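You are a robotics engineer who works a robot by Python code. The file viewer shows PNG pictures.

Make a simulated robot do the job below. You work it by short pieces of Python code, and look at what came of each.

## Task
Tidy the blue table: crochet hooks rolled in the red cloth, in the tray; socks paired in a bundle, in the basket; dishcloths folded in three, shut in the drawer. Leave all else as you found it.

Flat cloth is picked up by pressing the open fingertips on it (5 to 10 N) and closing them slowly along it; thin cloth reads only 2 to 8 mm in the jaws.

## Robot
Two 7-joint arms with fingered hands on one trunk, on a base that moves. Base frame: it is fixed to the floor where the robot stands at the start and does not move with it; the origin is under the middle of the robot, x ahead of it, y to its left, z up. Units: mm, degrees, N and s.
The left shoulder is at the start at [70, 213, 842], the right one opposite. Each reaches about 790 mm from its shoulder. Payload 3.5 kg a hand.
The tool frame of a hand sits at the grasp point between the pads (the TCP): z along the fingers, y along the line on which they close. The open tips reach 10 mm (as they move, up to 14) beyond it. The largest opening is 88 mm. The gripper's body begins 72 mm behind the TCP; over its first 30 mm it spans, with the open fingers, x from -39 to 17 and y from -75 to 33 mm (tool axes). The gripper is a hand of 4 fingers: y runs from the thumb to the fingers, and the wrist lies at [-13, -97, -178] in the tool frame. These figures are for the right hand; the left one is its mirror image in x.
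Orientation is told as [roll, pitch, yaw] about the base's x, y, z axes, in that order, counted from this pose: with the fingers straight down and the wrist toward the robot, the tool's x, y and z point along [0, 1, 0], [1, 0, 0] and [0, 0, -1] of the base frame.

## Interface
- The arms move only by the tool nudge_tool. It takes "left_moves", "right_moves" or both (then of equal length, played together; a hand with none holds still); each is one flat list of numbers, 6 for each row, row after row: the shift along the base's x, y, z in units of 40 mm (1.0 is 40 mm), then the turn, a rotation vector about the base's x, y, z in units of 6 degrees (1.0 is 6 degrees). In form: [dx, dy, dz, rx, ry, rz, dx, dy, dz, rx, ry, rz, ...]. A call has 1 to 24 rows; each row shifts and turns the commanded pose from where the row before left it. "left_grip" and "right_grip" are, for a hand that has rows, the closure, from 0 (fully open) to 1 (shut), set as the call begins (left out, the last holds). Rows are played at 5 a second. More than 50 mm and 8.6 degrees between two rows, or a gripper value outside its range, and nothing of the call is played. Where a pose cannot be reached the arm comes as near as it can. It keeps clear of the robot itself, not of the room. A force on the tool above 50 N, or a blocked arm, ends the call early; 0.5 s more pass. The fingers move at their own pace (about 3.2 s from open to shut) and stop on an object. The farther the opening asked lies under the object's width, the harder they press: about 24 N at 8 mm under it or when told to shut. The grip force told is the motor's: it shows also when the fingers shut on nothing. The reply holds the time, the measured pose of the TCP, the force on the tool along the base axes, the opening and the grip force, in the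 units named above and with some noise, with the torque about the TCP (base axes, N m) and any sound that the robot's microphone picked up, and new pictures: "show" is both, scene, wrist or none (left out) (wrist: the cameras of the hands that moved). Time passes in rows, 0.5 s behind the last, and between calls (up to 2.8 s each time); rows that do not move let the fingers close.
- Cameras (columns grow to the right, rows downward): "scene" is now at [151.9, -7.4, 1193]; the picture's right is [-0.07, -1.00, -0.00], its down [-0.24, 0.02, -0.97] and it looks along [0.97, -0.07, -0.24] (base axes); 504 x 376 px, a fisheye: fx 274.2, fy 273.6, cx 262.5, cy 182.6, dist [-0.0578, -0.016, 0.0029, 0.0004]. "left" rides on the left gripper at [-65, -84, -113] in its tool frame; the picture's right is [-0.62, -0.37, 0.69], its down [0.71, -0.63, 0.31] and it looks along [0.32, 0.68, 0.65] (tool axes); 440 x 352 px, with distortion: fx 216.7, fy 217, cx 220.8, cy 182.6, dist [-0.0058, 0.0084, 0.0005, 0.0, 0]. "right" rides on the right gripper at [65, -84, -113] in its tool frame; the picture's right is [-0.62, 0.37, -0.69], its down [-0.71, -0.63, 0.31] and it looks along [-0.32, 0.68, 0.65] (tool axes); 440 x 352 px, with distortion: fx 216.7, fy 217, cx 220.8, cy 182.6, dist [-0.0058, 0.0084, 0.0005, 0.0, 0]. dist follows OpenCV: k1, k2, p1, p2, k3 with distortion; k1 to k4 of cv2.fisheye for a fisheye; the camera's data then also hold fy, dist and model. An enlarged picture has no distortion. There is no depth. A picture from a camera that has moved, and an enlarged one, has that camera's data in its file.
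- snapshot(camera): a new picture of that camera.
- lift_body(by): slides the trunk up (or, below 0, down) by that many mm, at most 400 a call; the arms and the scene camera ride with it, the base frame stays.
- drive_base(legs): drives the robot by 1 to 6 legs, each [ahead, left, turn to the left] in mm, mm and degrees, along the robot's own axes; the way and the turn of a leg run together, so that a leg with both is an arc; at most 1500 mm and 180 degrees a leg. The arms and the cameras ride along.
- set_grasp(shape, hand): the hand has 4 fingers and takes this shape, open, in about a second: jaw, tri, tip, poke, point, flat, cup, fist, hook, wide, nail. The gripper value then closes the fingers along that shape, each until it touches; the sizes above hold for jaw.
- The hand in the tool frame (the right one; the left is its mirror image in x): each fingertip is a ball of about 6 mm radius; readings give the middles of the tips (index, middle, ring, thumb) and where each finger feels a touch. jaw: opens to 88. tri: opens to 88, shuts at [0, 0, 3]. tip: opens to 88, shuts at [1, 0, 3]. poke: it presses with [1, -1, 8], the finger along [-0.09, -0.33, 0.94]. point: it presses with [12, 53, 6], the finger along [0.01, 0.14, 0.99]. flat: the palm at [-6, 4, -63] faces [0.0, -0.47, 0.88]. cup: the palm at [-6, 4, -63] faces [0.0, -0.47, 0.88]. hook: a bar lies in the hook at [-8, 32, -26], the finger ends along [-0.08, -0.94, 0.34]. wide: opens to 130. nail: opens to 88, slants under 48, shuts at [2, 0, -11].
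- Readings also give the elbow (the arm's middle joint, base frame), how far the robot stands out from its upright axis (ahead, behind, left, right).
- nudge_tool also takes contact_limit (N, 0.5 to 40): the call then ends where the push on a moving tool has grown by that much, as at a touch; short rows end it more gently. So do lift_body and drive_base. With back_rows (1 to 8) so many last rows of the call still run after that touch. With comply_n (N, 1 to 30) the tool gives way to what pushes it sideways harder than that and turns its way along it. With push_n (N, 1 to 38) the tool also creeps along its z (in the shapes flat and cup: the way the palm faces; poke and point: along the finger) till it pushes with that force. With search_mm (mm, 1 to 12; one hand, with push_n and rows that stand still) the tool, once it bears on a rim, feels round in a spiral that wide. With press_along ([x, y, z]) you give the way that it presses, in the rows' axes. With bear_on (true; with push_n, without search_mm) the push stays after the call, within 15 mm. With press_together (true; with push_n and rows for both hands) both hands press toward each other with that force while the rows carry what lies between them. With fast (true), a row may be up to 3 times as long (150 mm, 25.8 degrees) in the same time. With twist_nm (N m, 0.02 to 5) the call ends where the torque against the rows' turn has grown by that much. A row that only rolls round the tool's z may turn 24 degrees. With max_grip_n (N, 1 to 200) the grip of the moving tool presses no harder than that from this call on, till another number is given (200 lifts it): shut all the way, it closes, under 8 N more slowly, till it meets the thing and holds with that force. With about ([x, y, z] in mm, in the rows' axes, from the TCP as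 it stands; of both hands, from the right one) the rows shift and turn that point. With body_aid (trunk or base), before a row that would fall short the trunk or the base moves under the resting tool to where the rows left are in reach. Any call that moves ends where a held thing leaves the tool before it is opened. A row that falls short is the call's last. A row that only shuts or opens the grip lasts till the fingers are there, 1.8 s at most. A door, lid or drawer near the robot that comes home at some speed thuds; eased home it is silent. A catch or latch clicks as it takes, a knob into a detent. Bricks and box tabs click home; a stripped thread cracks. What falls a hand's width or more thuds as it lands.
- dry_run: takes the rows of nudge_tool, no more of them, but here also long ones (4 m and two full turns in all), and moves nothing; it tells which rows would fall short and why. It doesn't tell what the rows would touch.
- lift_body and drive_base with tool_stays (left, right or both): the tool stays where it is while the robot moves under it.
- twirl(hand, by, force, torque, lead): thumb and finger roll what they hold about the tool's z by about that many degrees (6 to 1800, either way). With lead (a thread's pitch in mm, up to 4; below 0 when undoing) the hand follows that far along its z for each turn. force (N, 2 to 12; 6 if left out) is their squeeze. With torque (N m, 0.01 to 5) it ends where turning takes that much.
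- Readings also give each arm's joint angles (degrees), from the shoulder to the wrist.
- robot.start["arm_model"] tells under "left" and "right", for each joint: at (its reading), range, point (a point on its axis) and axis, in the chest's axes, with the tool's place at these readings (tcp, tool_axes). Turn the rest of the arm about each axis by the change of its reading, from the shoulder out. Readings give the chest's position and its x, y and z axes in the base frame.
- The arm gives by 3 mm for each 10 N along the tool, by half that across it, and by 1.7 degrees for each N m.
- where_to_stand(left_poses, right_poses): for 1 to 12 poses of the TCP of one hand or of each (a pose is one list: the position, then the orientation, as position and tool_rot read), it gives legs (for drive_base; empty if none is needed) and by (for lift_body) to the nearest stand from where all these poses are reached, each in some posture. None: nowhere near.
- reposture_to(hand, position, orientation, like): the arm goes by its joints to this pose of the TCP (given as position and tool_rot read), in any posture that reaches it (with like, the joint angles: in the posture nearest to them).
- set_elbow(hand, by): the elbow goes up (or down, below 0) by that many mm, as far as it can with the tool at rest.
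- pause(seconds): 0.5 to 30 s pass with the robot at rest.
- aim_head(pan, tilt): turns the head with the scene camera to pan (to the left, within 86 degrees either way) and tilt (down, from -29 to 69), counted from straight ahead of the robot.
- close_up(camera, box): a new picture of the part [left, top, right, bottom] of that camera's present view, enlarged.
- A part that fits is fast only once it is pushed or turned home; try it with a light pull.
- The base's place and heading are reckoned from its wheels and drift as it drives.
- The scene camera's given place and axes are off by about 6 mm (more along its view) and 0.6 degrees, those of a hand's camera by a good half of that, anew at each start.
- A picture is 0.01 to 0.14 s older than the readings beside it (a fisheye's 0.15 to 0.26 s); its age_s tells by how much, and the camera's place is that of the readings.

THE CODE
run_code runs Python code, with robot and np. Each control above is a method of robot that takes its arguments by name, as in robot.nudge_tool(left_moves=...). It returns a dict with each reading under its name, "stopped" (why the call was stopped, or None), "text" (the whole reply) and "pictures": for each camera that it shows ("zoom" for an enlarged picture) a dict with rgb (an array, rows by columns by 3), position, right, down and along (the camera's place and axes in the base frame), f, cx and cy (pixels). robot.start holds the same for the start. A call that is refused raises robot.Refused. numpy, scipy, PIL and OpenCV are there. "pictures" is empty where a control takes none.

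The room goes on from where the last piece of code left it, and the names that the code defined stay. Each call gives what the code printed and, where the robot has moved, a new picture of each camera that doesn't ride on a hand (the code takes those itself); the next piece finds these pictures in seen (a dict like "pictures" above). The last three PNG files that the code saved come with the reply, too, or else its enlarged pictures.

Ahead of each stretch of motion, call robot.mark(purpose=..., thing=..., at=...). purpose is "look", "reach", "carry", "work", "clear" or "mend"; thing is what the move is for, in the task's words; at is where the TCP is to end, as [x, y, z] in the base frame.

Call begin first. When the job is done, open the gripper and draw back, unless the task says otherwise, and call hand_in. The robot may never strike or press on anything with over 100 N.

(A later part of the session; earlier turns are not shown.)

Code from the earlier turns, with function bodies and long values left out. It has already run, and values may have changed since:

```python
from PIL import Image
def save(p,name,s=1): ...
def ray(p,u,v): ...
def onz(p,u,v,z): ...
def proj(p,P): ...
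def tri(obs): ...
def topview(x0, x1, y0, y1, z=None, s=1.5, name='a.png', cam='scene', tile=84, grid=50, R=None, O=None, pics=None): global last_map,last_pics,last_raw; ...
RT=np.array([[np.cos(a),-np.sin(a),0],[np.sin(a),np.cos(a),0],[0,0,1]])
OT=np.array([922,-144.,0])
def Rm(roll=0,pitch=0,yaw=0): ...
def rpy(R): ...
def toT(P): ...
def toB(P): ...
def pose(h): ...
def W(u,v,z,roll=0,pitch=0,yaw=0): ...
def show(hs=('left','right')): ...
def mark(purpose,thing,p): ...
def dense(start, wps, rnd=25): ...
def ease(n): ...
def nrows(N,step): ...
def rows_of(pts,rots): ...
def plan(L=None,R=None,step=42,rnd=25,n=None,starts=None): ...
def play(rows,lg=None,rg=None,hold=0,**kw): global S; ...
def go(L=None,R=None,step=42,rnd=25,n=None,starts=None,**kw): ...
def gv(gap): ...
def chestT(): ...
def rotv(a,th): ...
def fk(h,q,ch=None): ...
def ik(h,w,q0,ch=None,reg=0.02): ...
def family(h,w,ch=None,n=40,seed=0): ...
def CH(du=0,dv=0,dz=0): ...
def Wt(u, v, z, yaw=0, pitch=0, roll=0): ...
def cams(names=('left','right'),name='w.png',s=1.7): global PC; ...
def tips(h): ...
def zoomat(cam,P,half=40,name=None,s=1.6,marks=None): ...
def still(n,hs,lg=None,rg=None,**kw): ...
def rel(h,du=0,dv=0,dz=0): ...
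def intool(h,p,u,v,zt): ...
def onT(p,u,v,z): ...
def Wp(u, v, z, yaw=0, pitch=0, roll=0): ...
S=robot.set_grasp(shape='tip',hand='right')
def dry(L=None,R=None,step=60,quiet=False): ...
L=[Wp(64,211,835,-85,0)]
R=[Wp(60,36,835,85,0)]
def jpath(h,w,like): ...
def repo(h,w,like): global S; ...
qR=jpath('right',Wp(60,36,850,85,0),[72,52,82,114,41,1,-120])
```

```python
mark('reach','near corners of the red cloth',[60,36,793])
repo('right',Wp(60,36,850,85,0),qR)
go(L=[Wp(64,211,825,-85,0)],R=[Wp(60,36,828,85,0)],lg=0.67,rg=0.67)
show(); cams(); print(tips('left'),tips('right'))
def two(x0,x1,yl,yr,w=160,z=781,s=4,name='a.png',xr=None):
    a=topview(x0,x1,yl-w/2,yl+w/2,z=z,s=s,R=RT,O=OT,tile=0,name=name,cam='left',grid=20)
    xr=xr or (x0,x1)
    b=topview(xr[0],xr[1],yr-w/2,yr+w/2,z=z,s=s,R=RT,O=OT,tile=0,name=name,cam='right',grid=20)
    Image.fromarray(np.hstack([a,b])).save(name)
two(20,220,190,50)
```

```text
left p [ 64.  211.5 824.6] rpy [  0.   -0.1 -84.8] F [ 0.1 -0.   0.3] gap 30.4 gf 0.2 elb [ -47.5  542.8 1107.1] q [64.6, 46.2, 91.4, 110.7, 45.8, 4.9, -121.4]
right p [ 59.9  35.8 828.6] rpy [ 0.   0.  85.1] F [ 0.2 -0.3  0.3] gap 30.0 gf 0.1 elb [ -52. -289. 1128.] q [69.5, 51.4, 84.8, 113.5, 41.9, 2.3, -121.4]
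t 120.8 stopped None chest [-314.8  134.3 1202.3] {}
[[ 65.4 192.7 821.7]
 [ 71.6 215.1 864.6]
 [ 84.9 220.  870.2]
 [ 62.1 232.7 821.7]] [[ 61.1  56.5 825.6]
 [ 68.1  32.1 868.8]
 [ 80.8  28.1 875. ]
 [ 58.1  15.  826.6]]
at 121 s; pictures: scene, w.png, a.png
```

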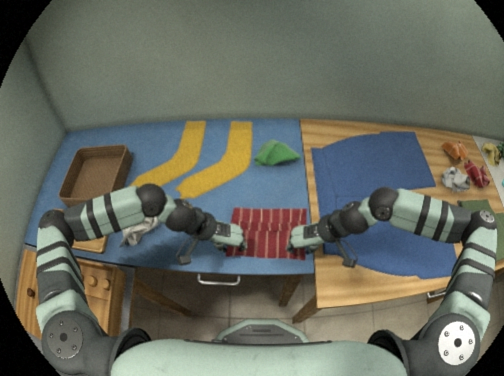

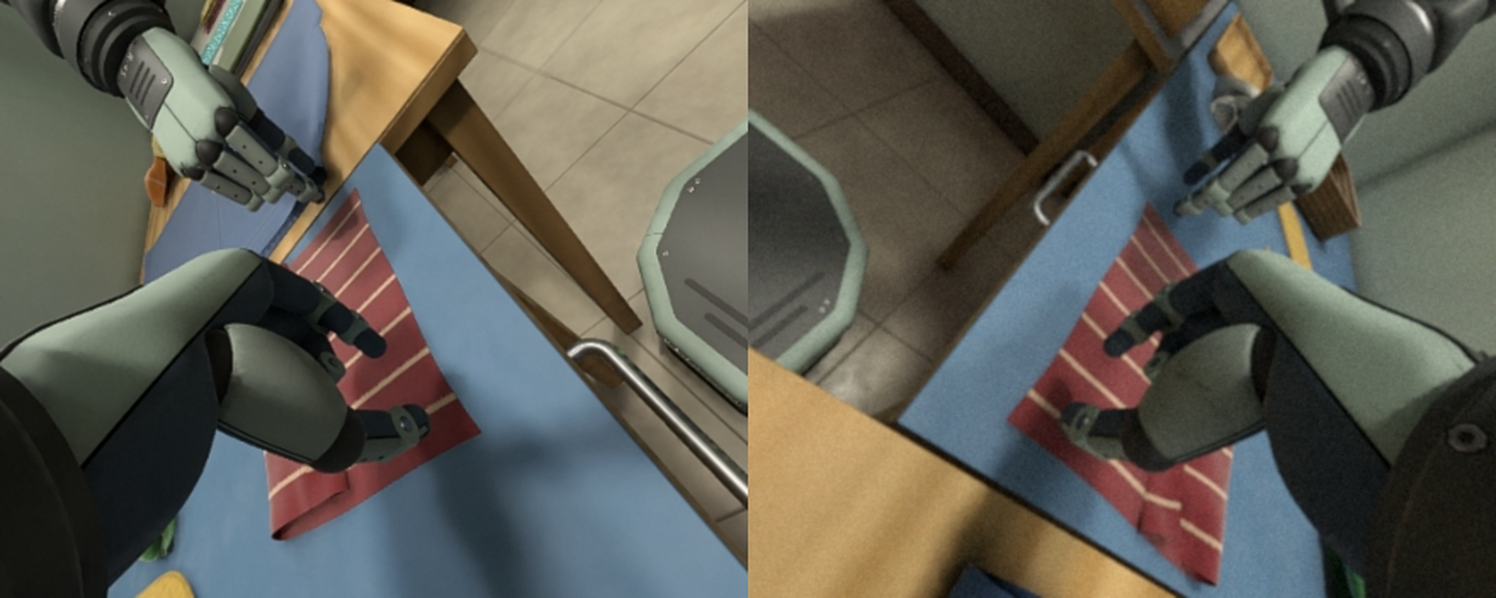

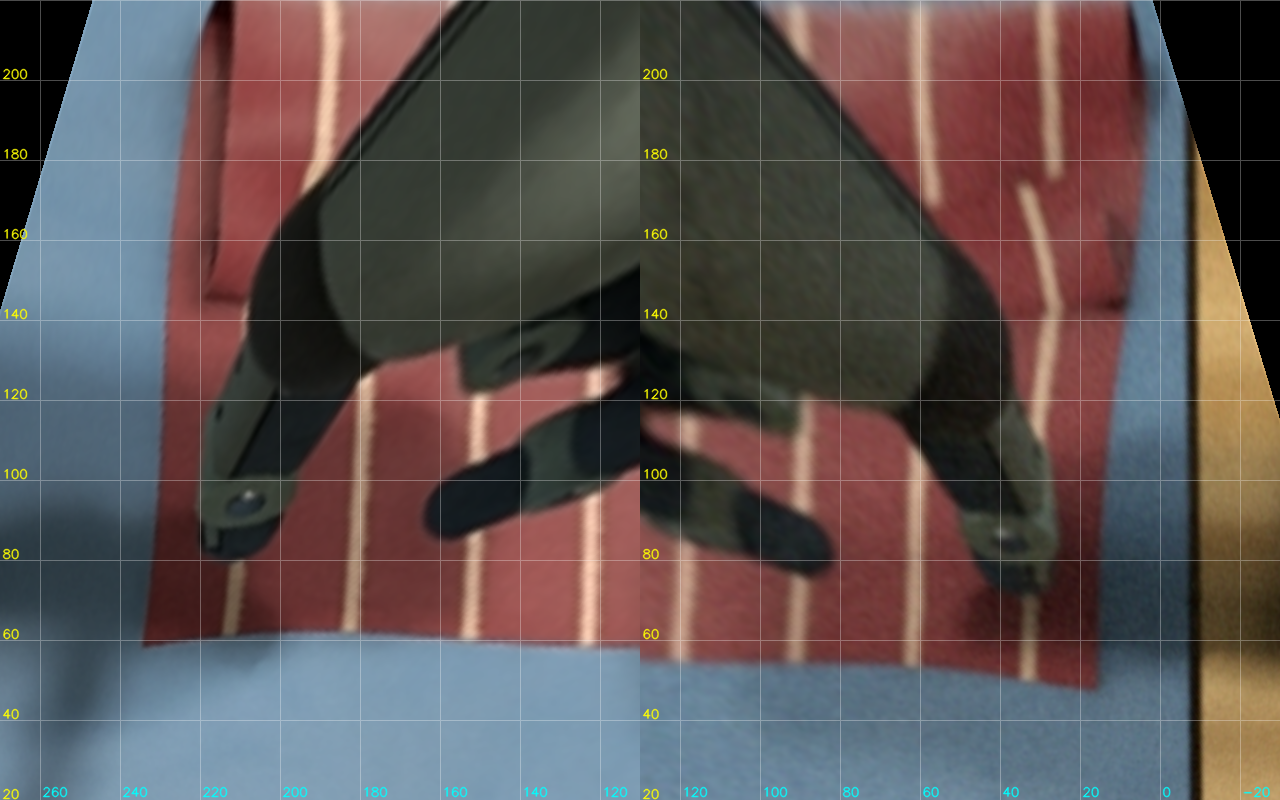

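```python
def pinch(hs,shift=None,push=5,grip=20,nclose=5,pre=5):
    # press, then close; shift: per hand table-frame travel of the TCP while closing
    if pre: still(pre,hs,push_n=push)
    show(hs)
    rows={}
    for h in hs:
        d=RT@np.array((shift or {}).get(h,[0,0,0]),float)/40/nclose
        rows[h]=[[float(d[0]),float(d[1]),0.,0.,0.,0.]]*nclose
    play(rows,lg=1 if 'left' in hs else None,rg=1 if 'right' in hs else None,hold=3,push_n=push,max_grip_n=grip)
    show(hs)
go(L=[Wp(67,209,795,-85,0)],R=[Wp(57.5,41,796,85,0)],step=14)
pinch(['left','right'],{'left':[1,-14,0],'right':[1,14,0]},push=5,grip=15)
cams()
```

```text
left p [ 66.7 208.8 787.6] rpy [  0.   -0.2 -85.2] F [0.1 0.5 5.9] gap 30.8 gf 0.1 elb [ -45.5  531.2 1091.1] q [61.7, 43.4, 88.2, 104.2, 41.2, 4.5, -126.8]
right p [ 57.3  40.9 790.4] rpy [-0.  -0.1 84.6] F [-0.7 -0.5  7.5] gap 26.8 gf 0.1 elb [ -49.9 -279.4 1109.1] q [65.5, 48.7, 81.8, 108.5, 36.5, 3.7, -125.6]
t 123.5 stopped None chest [-315.9  134.7 1202.5] {'left_touch': [None, None, None, [-3.4, -25.2, 10.5]], 'right_touch': [[1.8, 22.5, 10.4], None, None, [2.2, -24.2, 10.0]]}
left p [ 67.4 194.3 788.9] rpy [ -0.1  -0.2 -85.3] F [ 0.1 -0.4  4.3] gap 0.0 gf 15.2 elb [ -38.5  521.7 1089.1] q [62.1, 41.1, 87.9, 103.7, 41.2, 5.5, -125.3]
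right p [ 58.   55.5 790.1] rpy [ 0.1 -0.1 84.7] F [0.8 1.3 1.3] gap 0.0 gf 15.0 elb [ -42.1 -270.  1106. ] q [65.7, 46.3, 81.6, 108.1, 36.5, 4.8, -124.1]
t 125.6 stopped None chest [-315.6  134.7 1202.2] {'left_touch': [None, None, None, [-2.0, -12.4, 11.1]]}
at 126 s; pictures: scene, w.png
```

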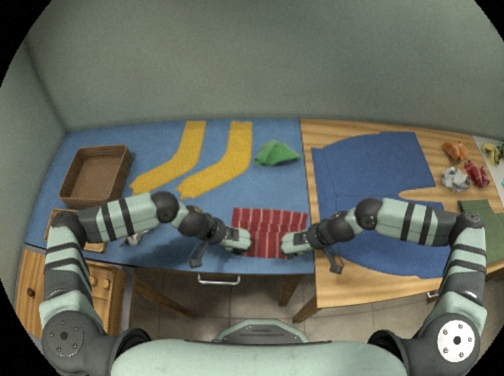

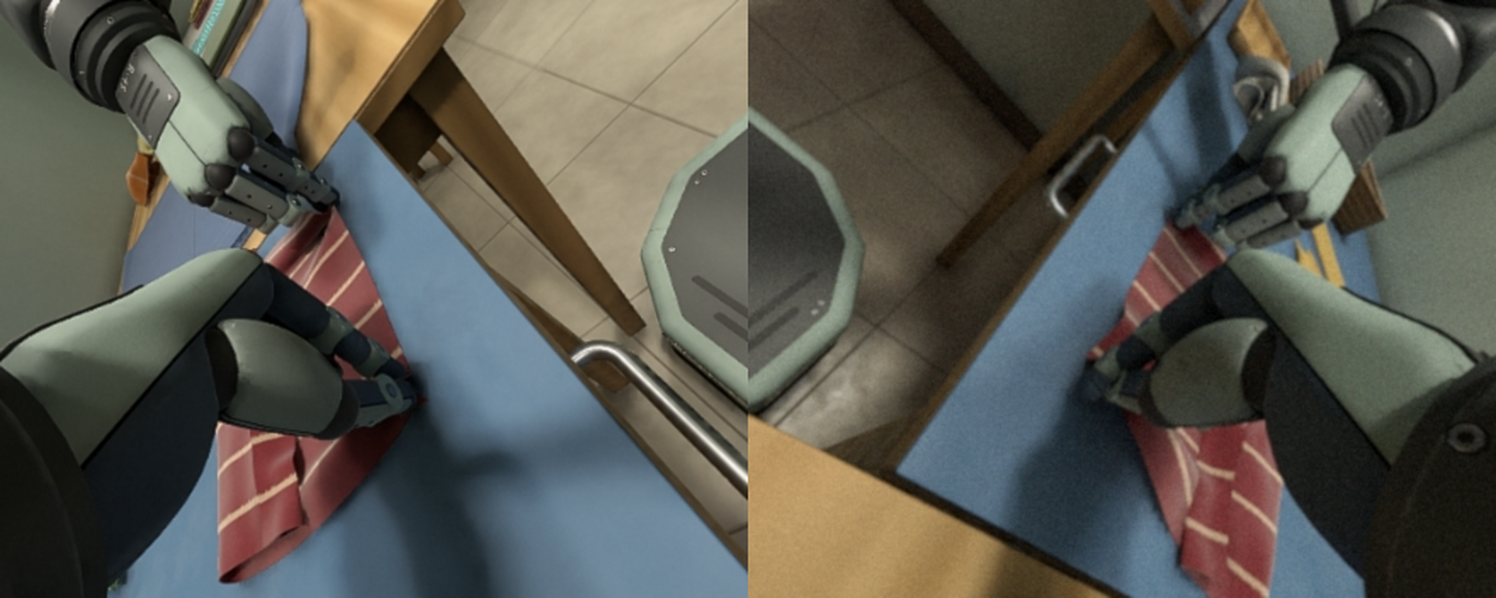

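```python
mark('work','roll the red cloth round the hooks',[150,50,885])
go(L=[Wp(76,193,820,-85,0),Wp(105,190,860,-85,5),Wp(150,187,880,-85,12)],R=[Wp(68,54,822,85,0),Wp(100,51,863,85,5),Wp(148,47,885,85,12)],step=22,rnd=12)
show(); cams()
z,im=zoomat('scene',[170,115,810],half=52,name='a.png')
```

```text
left p [150.7 187.6 877.1] rpy [-11.9   1.3 -85. ] F [ 0.6 -0.1  0.1] gap 0.0 gf 15.0 elb [  16.4  466.9 1149. ] q [78.4, 28.8, 90.6, 79.9, 59.0, -19.6, -118.7]
right p [148.6  46.4 884.6] rpy [11.7  1.1 85.2] F [-0.3 -0.5  0.3] gap 0.0 gf 2.7 elb [   7.8 -226.1 1167. ] q [82.4, 36.0, 84.9, 84.9, 55.3, -23.5, -118.0]
t 128.0 stopped None chest [-313.4  134.3 1202.9] {}
at 129 s; pictures: scene, w.png, a.png
```

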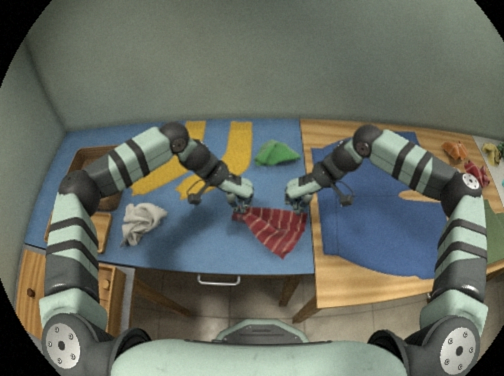

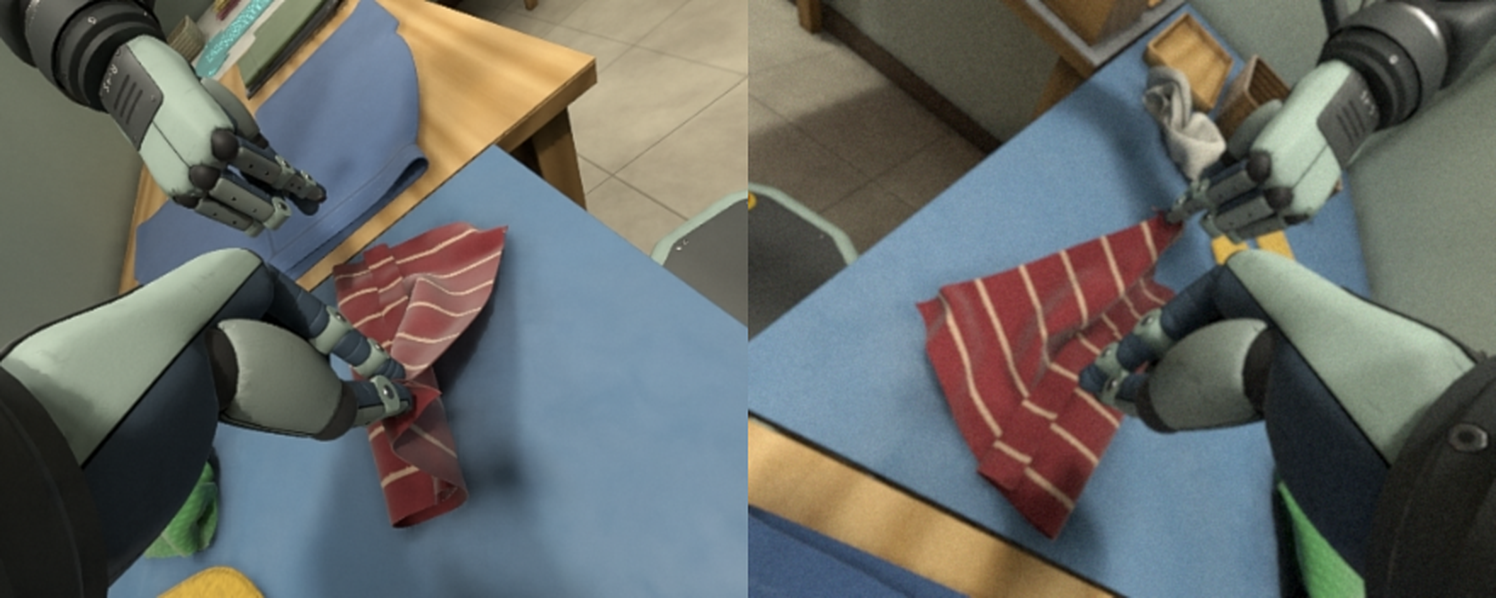

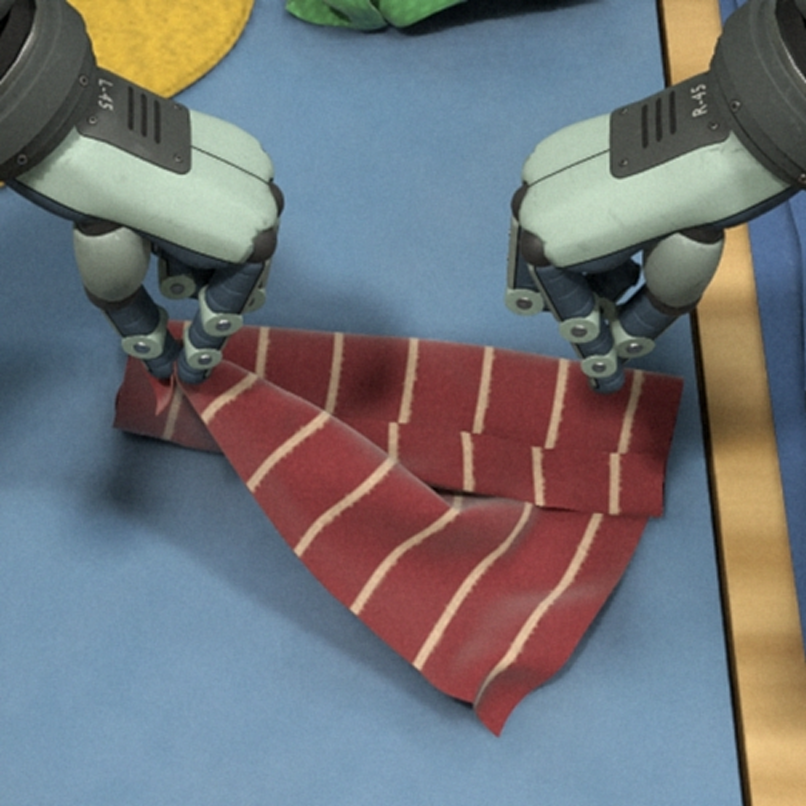

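```python
_=topview(20,260,-20,260,z=782,s=3.3,R=RT,O=OT,tile=64,name='a.png',grid=20)
_=topview(20,260,-20,260,z=782,s=3.3,R=RT,O=OT,tile=0,name='b.png',grid=20,cam='right')
```

```text
at 132 s; pictures: a.png, b.png
```

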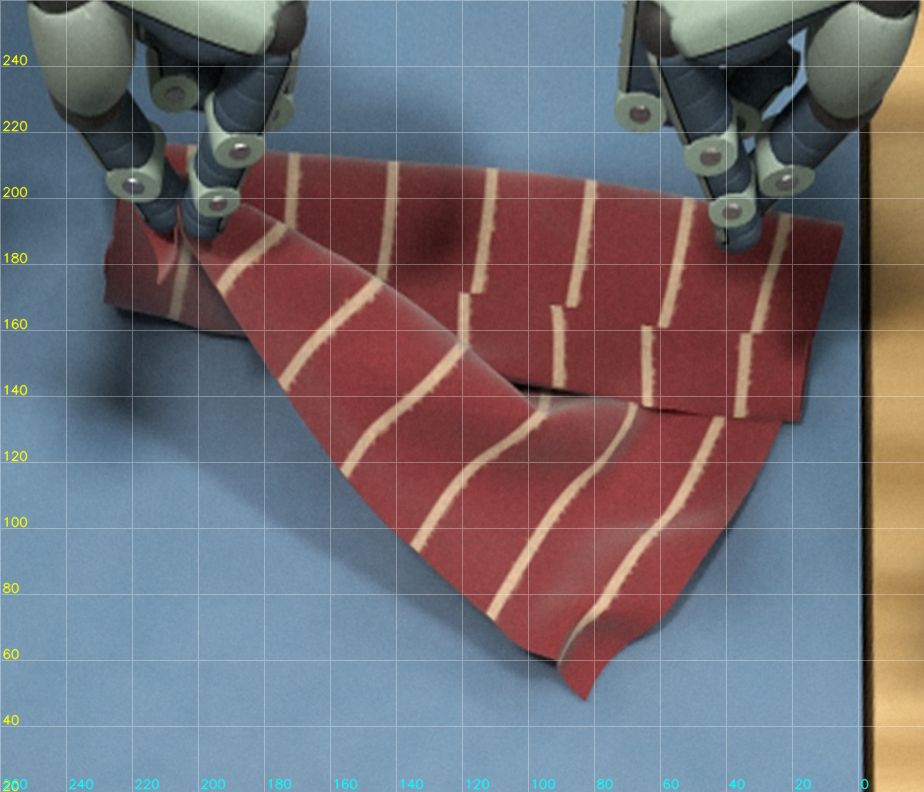

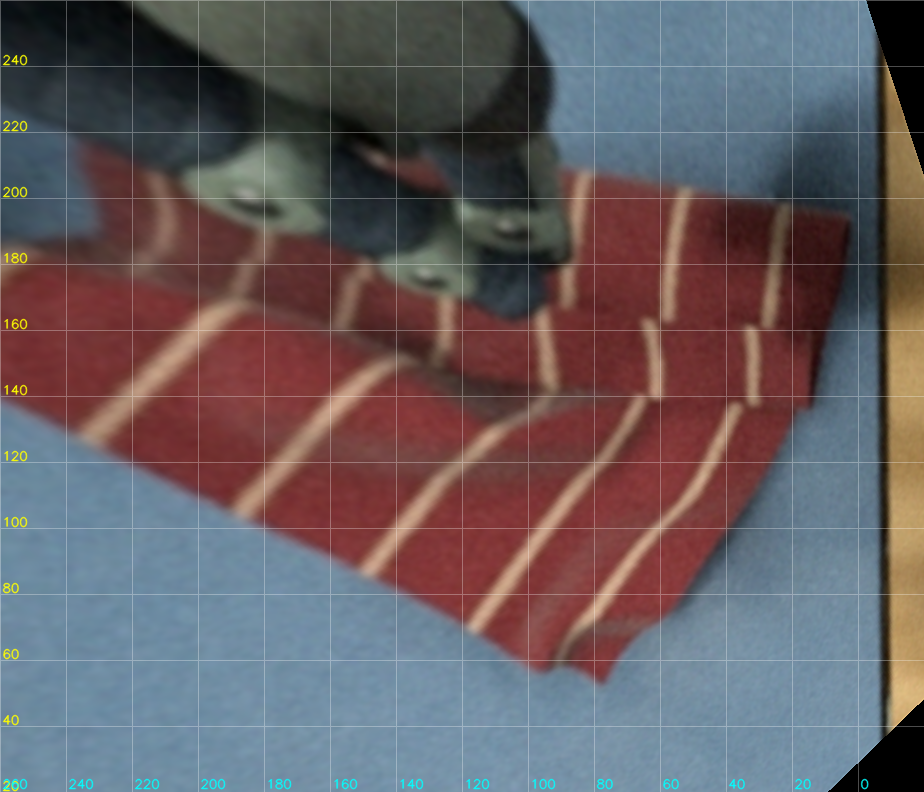

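```python
mark('mend','right corner of the red cloth',[71,96,790])
S=robot.set_grasp(shape='tri',hand='right')
print(S['right_fingertips'])
L=[Wp(138,192,868,-85,10)];R=[Wp(90,80,845,60,3),Wp(71,95,812,55,0)]
if dry(L=L,R=R):
    go(L=L,R=R,rg=gv(30),step=24)
show(); print(tips('right')); cams()
_=topview(20,200,0,200,z=782,s=3.5,R=RT,O=OT,tile=0,name='b.png',grid=20,cam='right')
```

```text
[[8.1, 43.4, 3.3], [-8.1, 46.5, 3.5], [-20.5, -5.7, -46.4], [-2.1, -49.2, 1.3]]
every row is in reach
left p [137.2 192.3 868.2] rpy [-10.    0.8 -85. ] F [ 0.7 -0.5  0.1] gap 0.0 gf 15.3 elb [   6.9  483.8 1141.1] q [76.5, 32.4, 90.8, 86.1, 56.4, -15.9, -117.9]
right p [ 70.2  94.8 811.4] rpy [ 0.2  0.2 55. ] F [ 0.1 -0.3  0. ] gap 30.0 gf 0.1 elb [ -31.2 -251.9 1096.1] q [64.3, 41.9, 83.6, 117.1, 34.5, 32.6, -93.6]
t 135.9 stopped None chest [-314.   134.5 1201.9] {}
[[ 77.  116.  808.8]
 [ 89.4 107.4 808.1]
 [ 83.5  78.6 857.2]
 [ 57.8  77.4 809.6]]
at 136 s; pictures: scene, w.png, b.png
```

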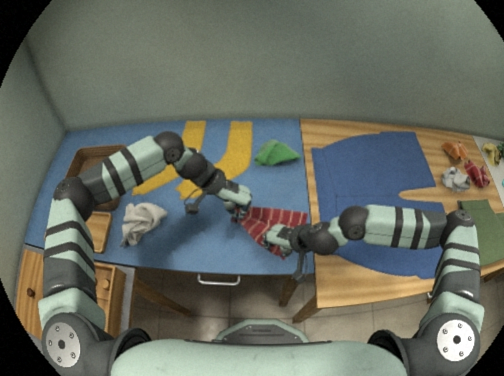

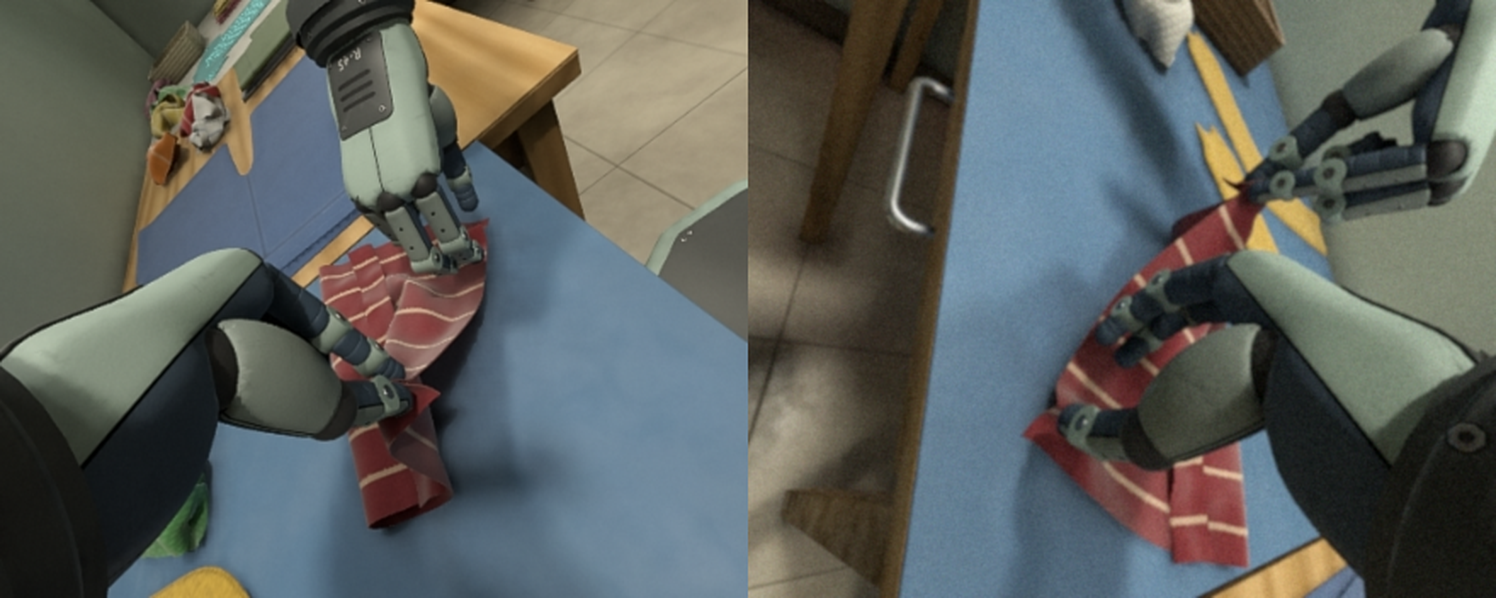

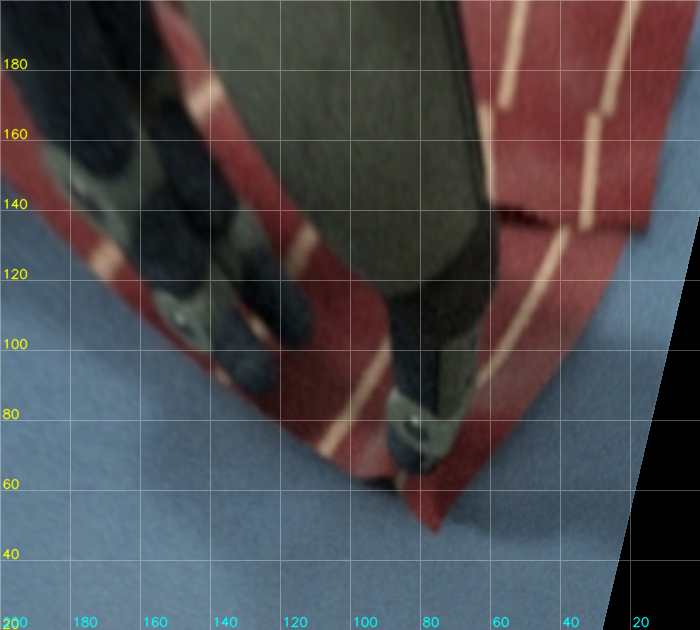

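```python
go(R=[Wp(72,92,796,55,0)],step=8)
pinch(['right'],{'right':[7,10,0]},push=6,grip=20)
mark('work','roll the red cloth round the hooks',[148,48,885])
go(R=[Wp(84,95,820,58,0),Wp(110,72,860,68,4),Wp(145,50,882,78,8)],L=[Wp(150,188,880,-85,12)],step=20,rnd=12)
show(); cams()
z,im=zoomat('scene',[170,115,810],half=52,name='a.png')
```

```text
right p [ 72.1  92.6 789.9] rpy [-0.2 -0.2 55. ] F [-0.1 -0.8  7.7] gap 30.8 gf 0.0 elb [ -38.1 -251.5 1082. ] q [60.6, 41.8, 83.2, 113.7, 29.6, 32.3, -99.7]
t 137.9 stopped None chest [-315.3  134.4 1202.5] {}
right p [ 79.8 102.4 790.8] rpy [-0.2 -0.1 55.1] F [-0.3 -0.5  3.9] gap 0.0 gf 20.0 elb [ -29.9 -241.1 1082. ] q [61.5, 39.5, 83.4, 111.9, 30.8, 32.1, -98.2]
t 140.0 stopped None chest [-314.8  134.5 1202. ] {}
left p [150.4 187.2 880.5] rpy [-11.6   1.4 -85. ] F [ 0.2 -1.8 -0.2] gap 0.0 gf 15.2 elb [  16.1  467.9 1150.8] q [79.2, 29.1, 90.1, 80.8, 58.6, -19.7, -117.8]
right p [145.4  49.7 880.3] rpy [ 8.2  1.4 78.1] F [0.1 1.8 0. ] gap 0.0 gf 20.4 elb [  -5.1 -243.8 1160. ] q [80.3, 40.2, 86.7, 93.6, 51.1, -13.2, -110.5]
t 142.4 stopped None chest [-313.9  134.1 1202.2] {}
at 143 s; pictures: scene, w.png, a.png
```

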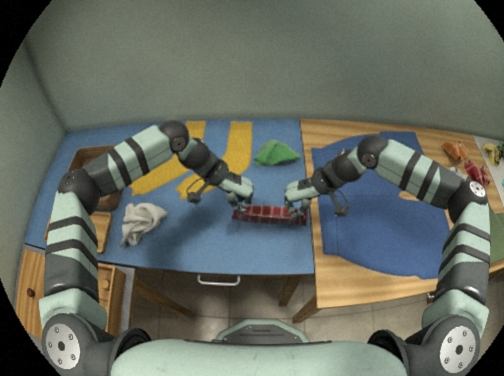

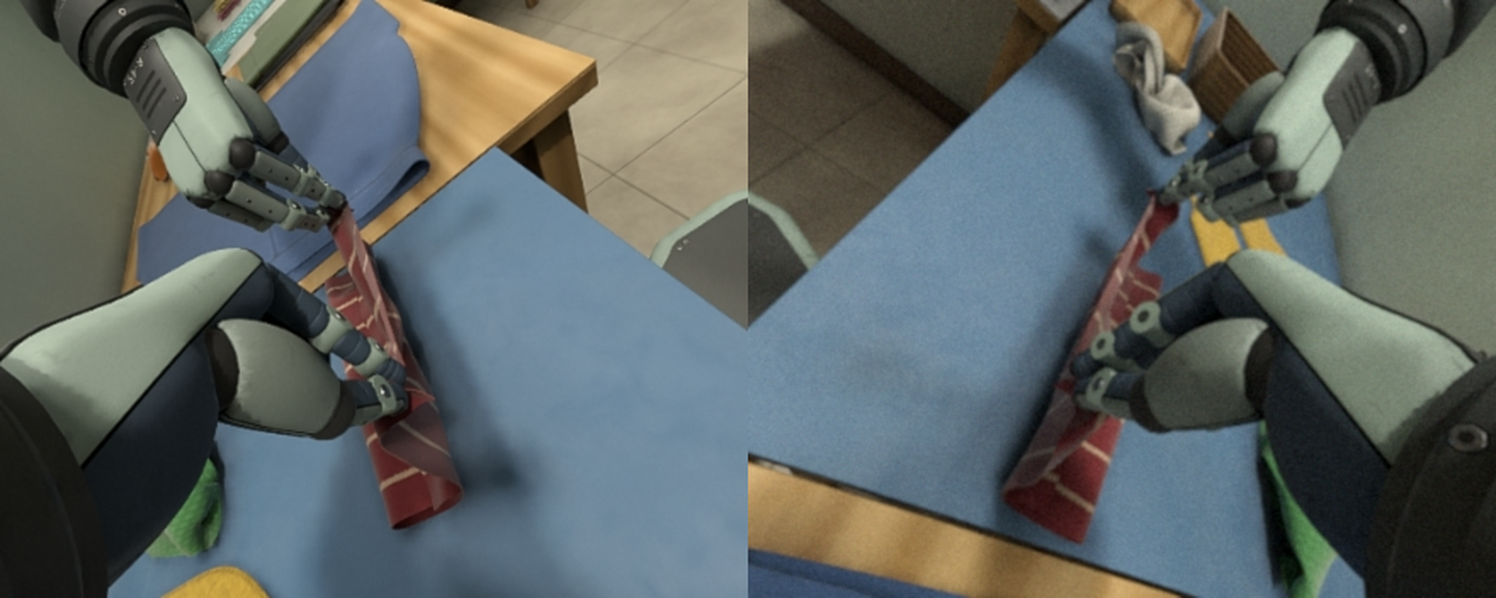

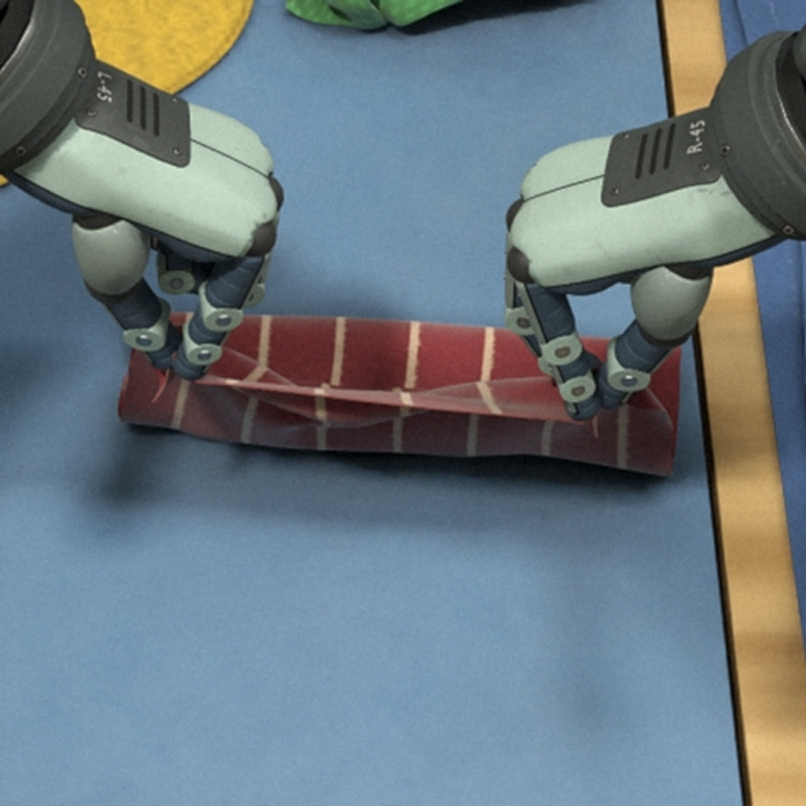

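```python
go(L=[Wp(160,186,903,-85,16)],R=[Wp(156,49,907,78,14)],step=9)
show(); cams()
z,im=zoomat('scene',[170,115,810],half=45,name='a.png',s=2)
```

```text
left p [160.1 186.4 901.9] rpy [-16.3   1.1 -85.4] F [ 0.5 -1.6  0.2] gap 0.0 gf 15.4 elb [  25.6  450.7 1166.1] q [82.7, 25.4, 88.8, 73.0, 62.5, -27.9, -118.4]
right p [156.3  48.9 906.5] rpy [13.4  3.3 78.2] F [0.1 1.6 0.2] gap 0.0 gf 19.9 elb [   8.4 -227.1 1178.1] q [84.9, 36.3, 86.2, 86.5, 56.8, -21.5, -108.7]
t 147.3 stopped None chest [-313.3  134.4 1202.2] {}
at 148 s; pictures: scene, w.png, a.png
```

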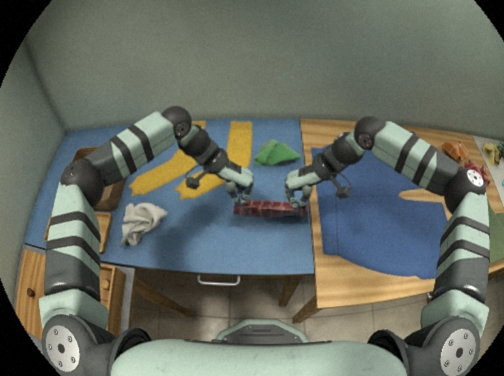

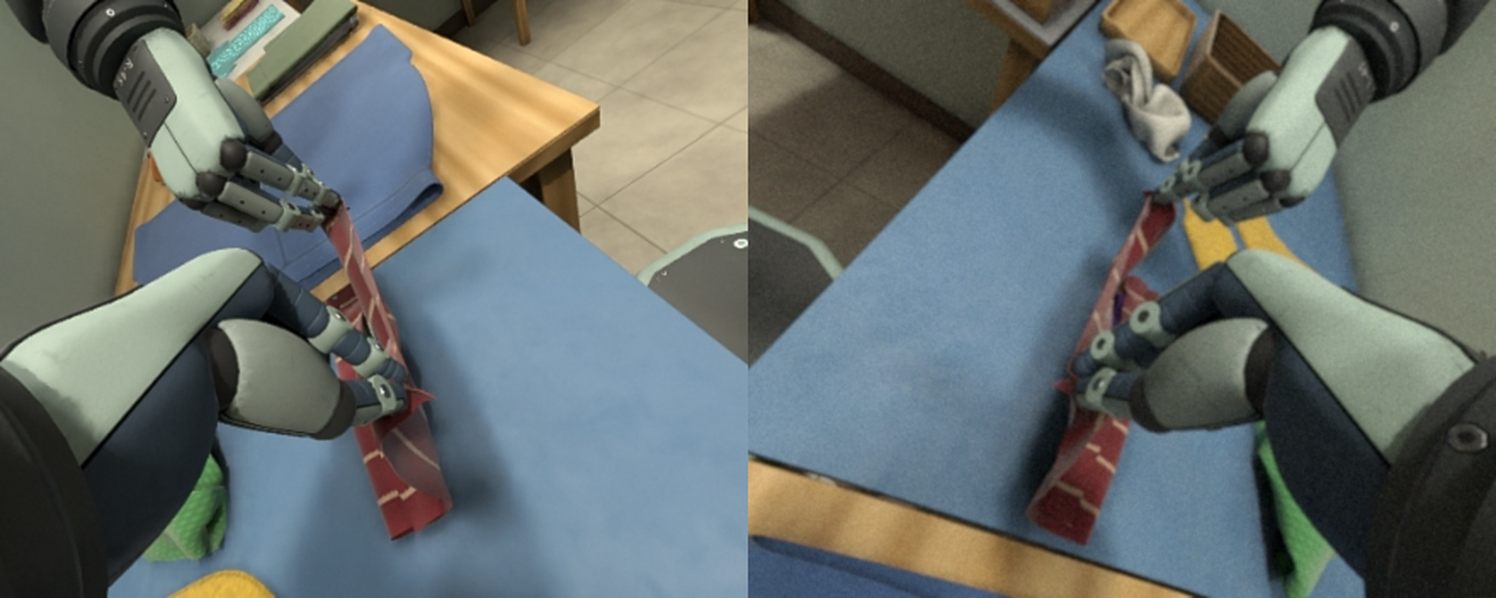

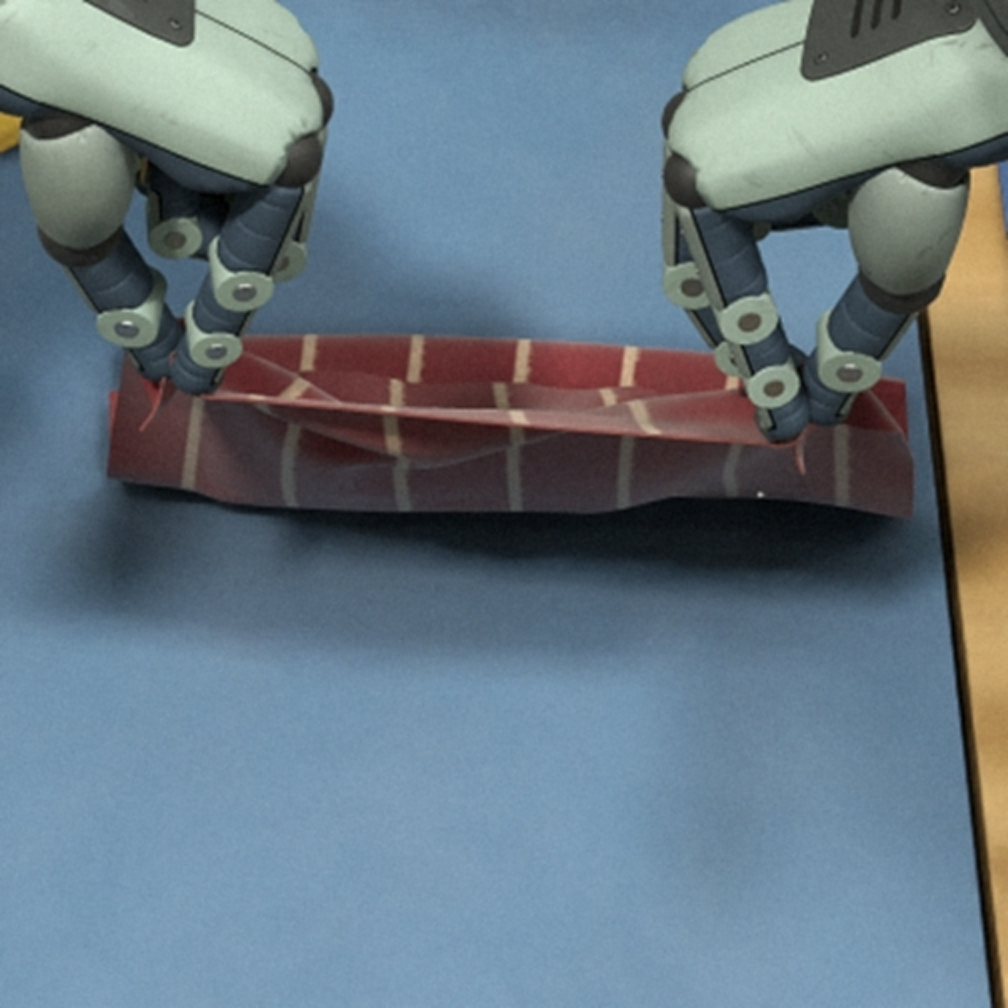

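```python
z,a=zoomat('left',[185,170,795],half=70,s=1.5)
z,b=zoomat('right',[180,90,800],half=85,s=1.5)
h=min(a.shape[0],b.shape[0])
Image.fromarray(np.hstack([a[:h],b[:h]])).save('a.png')
```

```text
at 151 s; pictures: a.png
```

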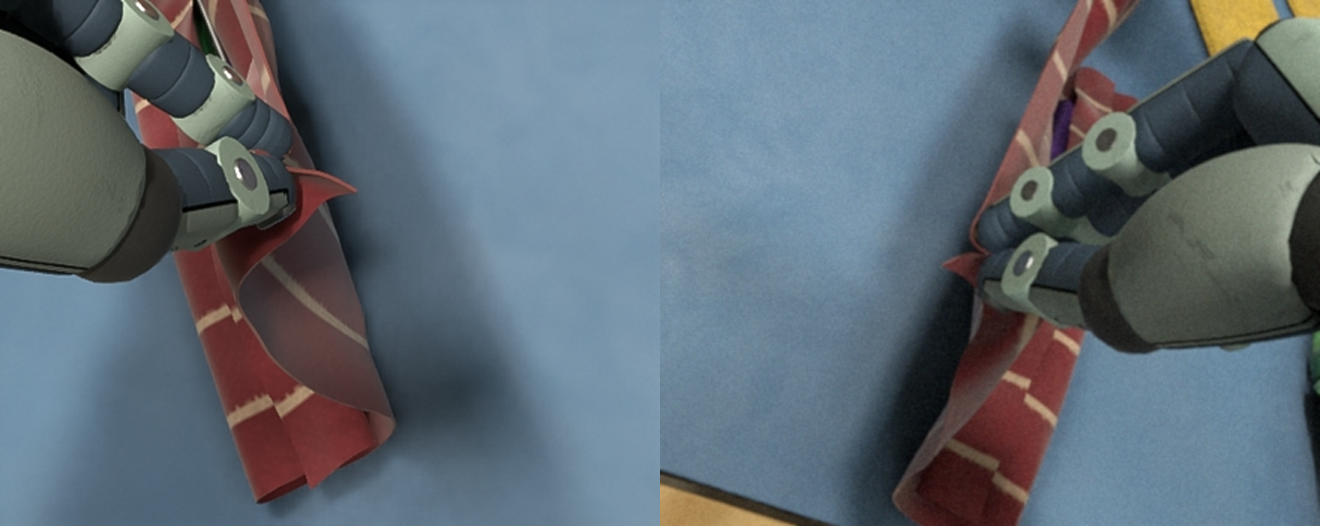

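```python
L=[Wp(195,185,888,-85,16),Wp(230,184,852,-85,14),Wp(246,184,815,-85,10),Wp(247,184,799,-85,8)]
R=[Wp(190,47,892,78,16),Wp(223,46,856,78,16),Wp(238,46,819,78,14),Wp(239,46,803,78,12)]
if dry(L=L,R=R,step=25):
    go(L=L,R=R,step=18,rnd=10)
show(); cams()
z,im=zoomat('scene',[200,115,800],half=45,name='a.png',s=2)
```

```text
every row is in reach
left p [248.9 184.5 797.9] rpy [ -8.    0.6 -84.7] F [ 0.1 -2.3  0.3] gap 0.0 gf 15.3 elb [  32.6  324.6 1117.1] q [75.7, -0.1, 61.9, 21.5, 41.6, -51.7, -128.7]
right p [240.2  45.9 802.7] rpy [11.8  2.5 78.5] F [0.3 1.7 0.4] gap 0.0 gf 19.8 elb [  39.  -109.5 1130.1] q [77.5, 11.9, 69.9, 35.7, 47.1, -42.5, -126.7]
t 153.3 stopped None chest [-313.   134.5 1202.6] {}
at 154 s; pictures: scene, w.png, a.png
```

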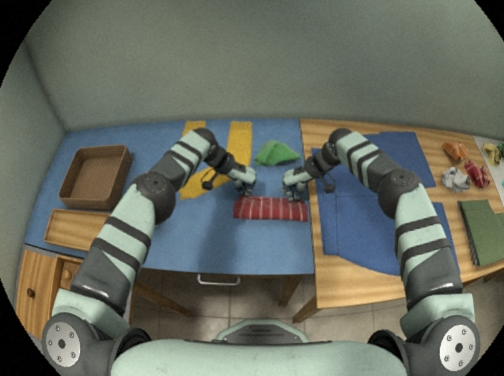

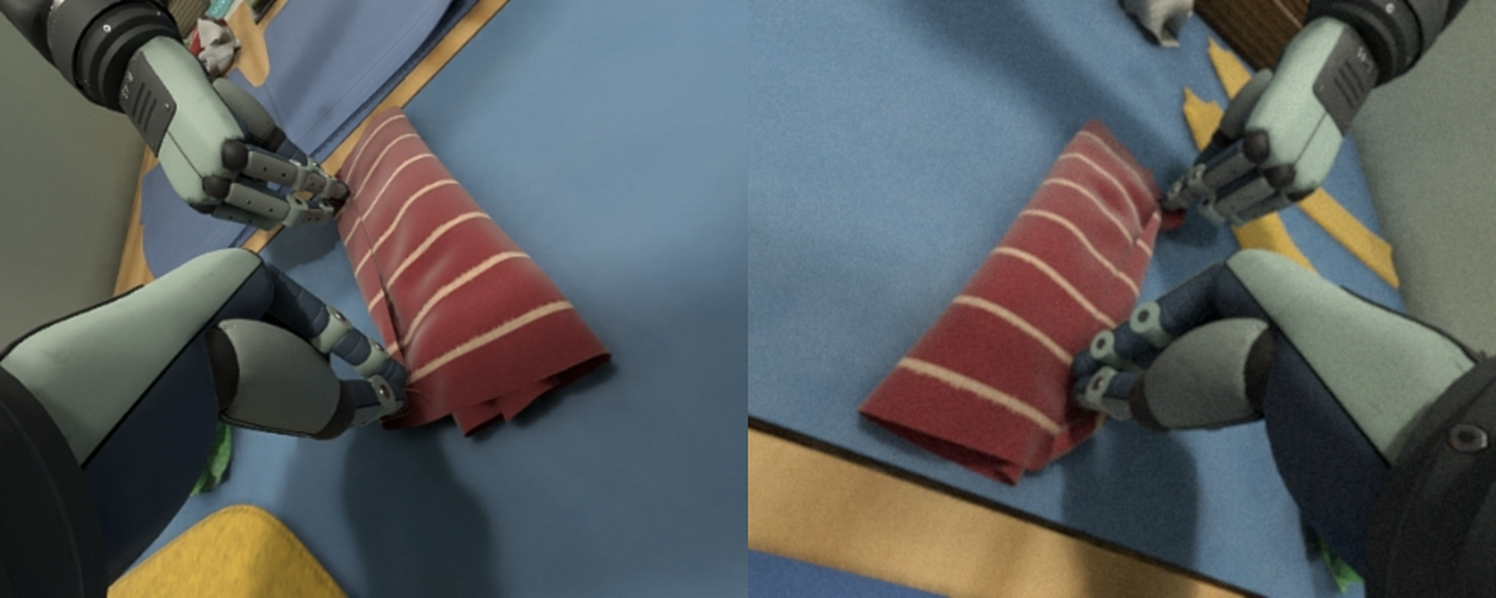

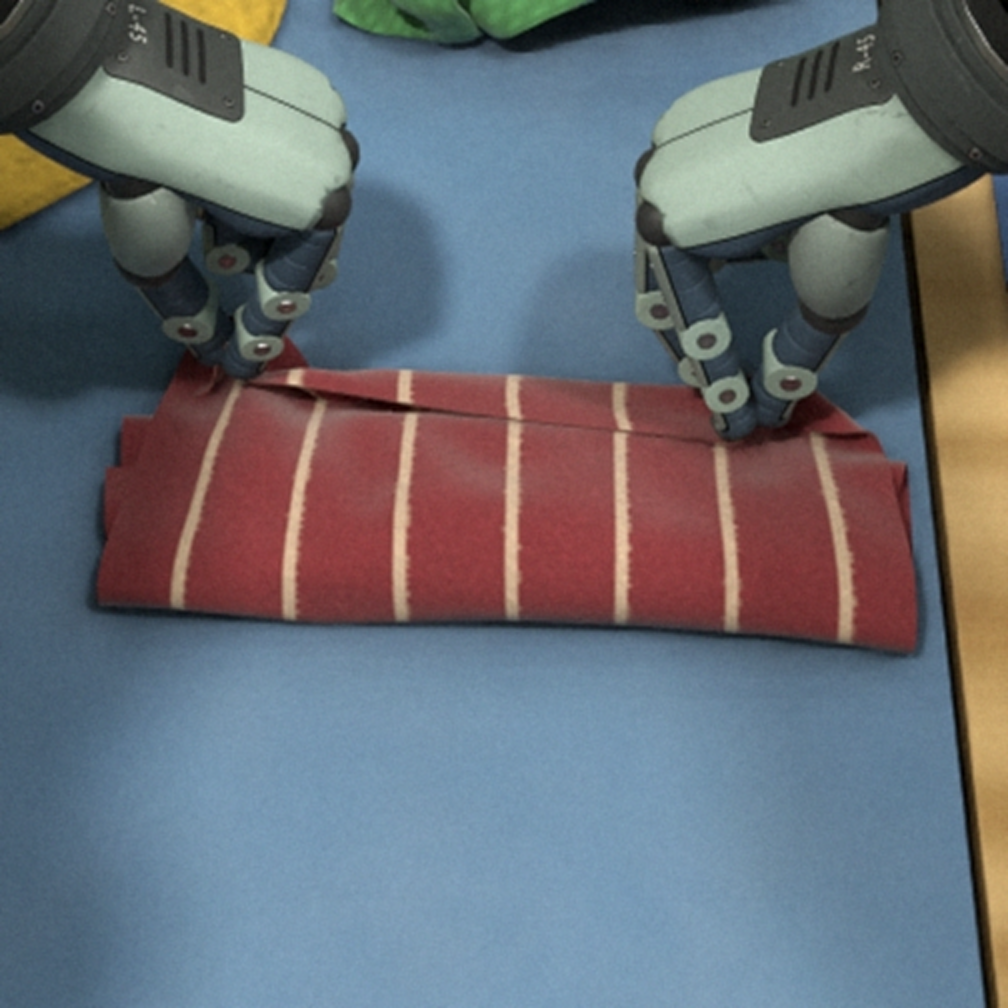

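```python
S=robot.lift_body(by=-55,tool_stays='both')
L=[Wp(256,184,812,-85,14),Wp(272,184,808,-85,20)]
R=[Wp(248,46,816,78,16),Wp(264,46,812,78,22)]
if dry(L=L,R=R,step=25):
    go(L=L,R=R,step=10,rnd=5)
show(); cams()
z,im=zoomat('scene',[200,115,800],half=48,name='a.png',s=2)
```

```text
left hand would fall short: row 3 (row 3: the arm is stretched; short by 10.0 mm and 4.0 degrees; no clear posture reaches the last pose from here; it does with the base 100.0 mm ahead and 0.0 to the left; it does with the tool turned by [5.0, -30.0, -1.0] degrees about the base axes; with body_aid the robot looks for a place from which the rows are in reach)
left p [248.2 183.7 799.9] rpy [ -8.    0.6 -84.7] F [-0.  -2.1  0.3] gap 0.0 gf 14.9 elb [  42.6  353.5 1099. ] q [81.6, 6.1, 76.1, 32.7, 56.5, -41.1, -135.9]
right p [239.7  46.2 802.9] rpy [11.8  2.5 78.4] F [0.3 1.9 0.3] gap 0.0 gf 19.9 elb [  41.1 -138.  1107.1] q [83.0, 17.7, 76.2, 46.9, 54.0, -37.2, -125.4]
t 158.4 stopped None chest [-313.3  134.2 1149.4] {}
at 159 s; pictures: scene, w.png, a.png
```

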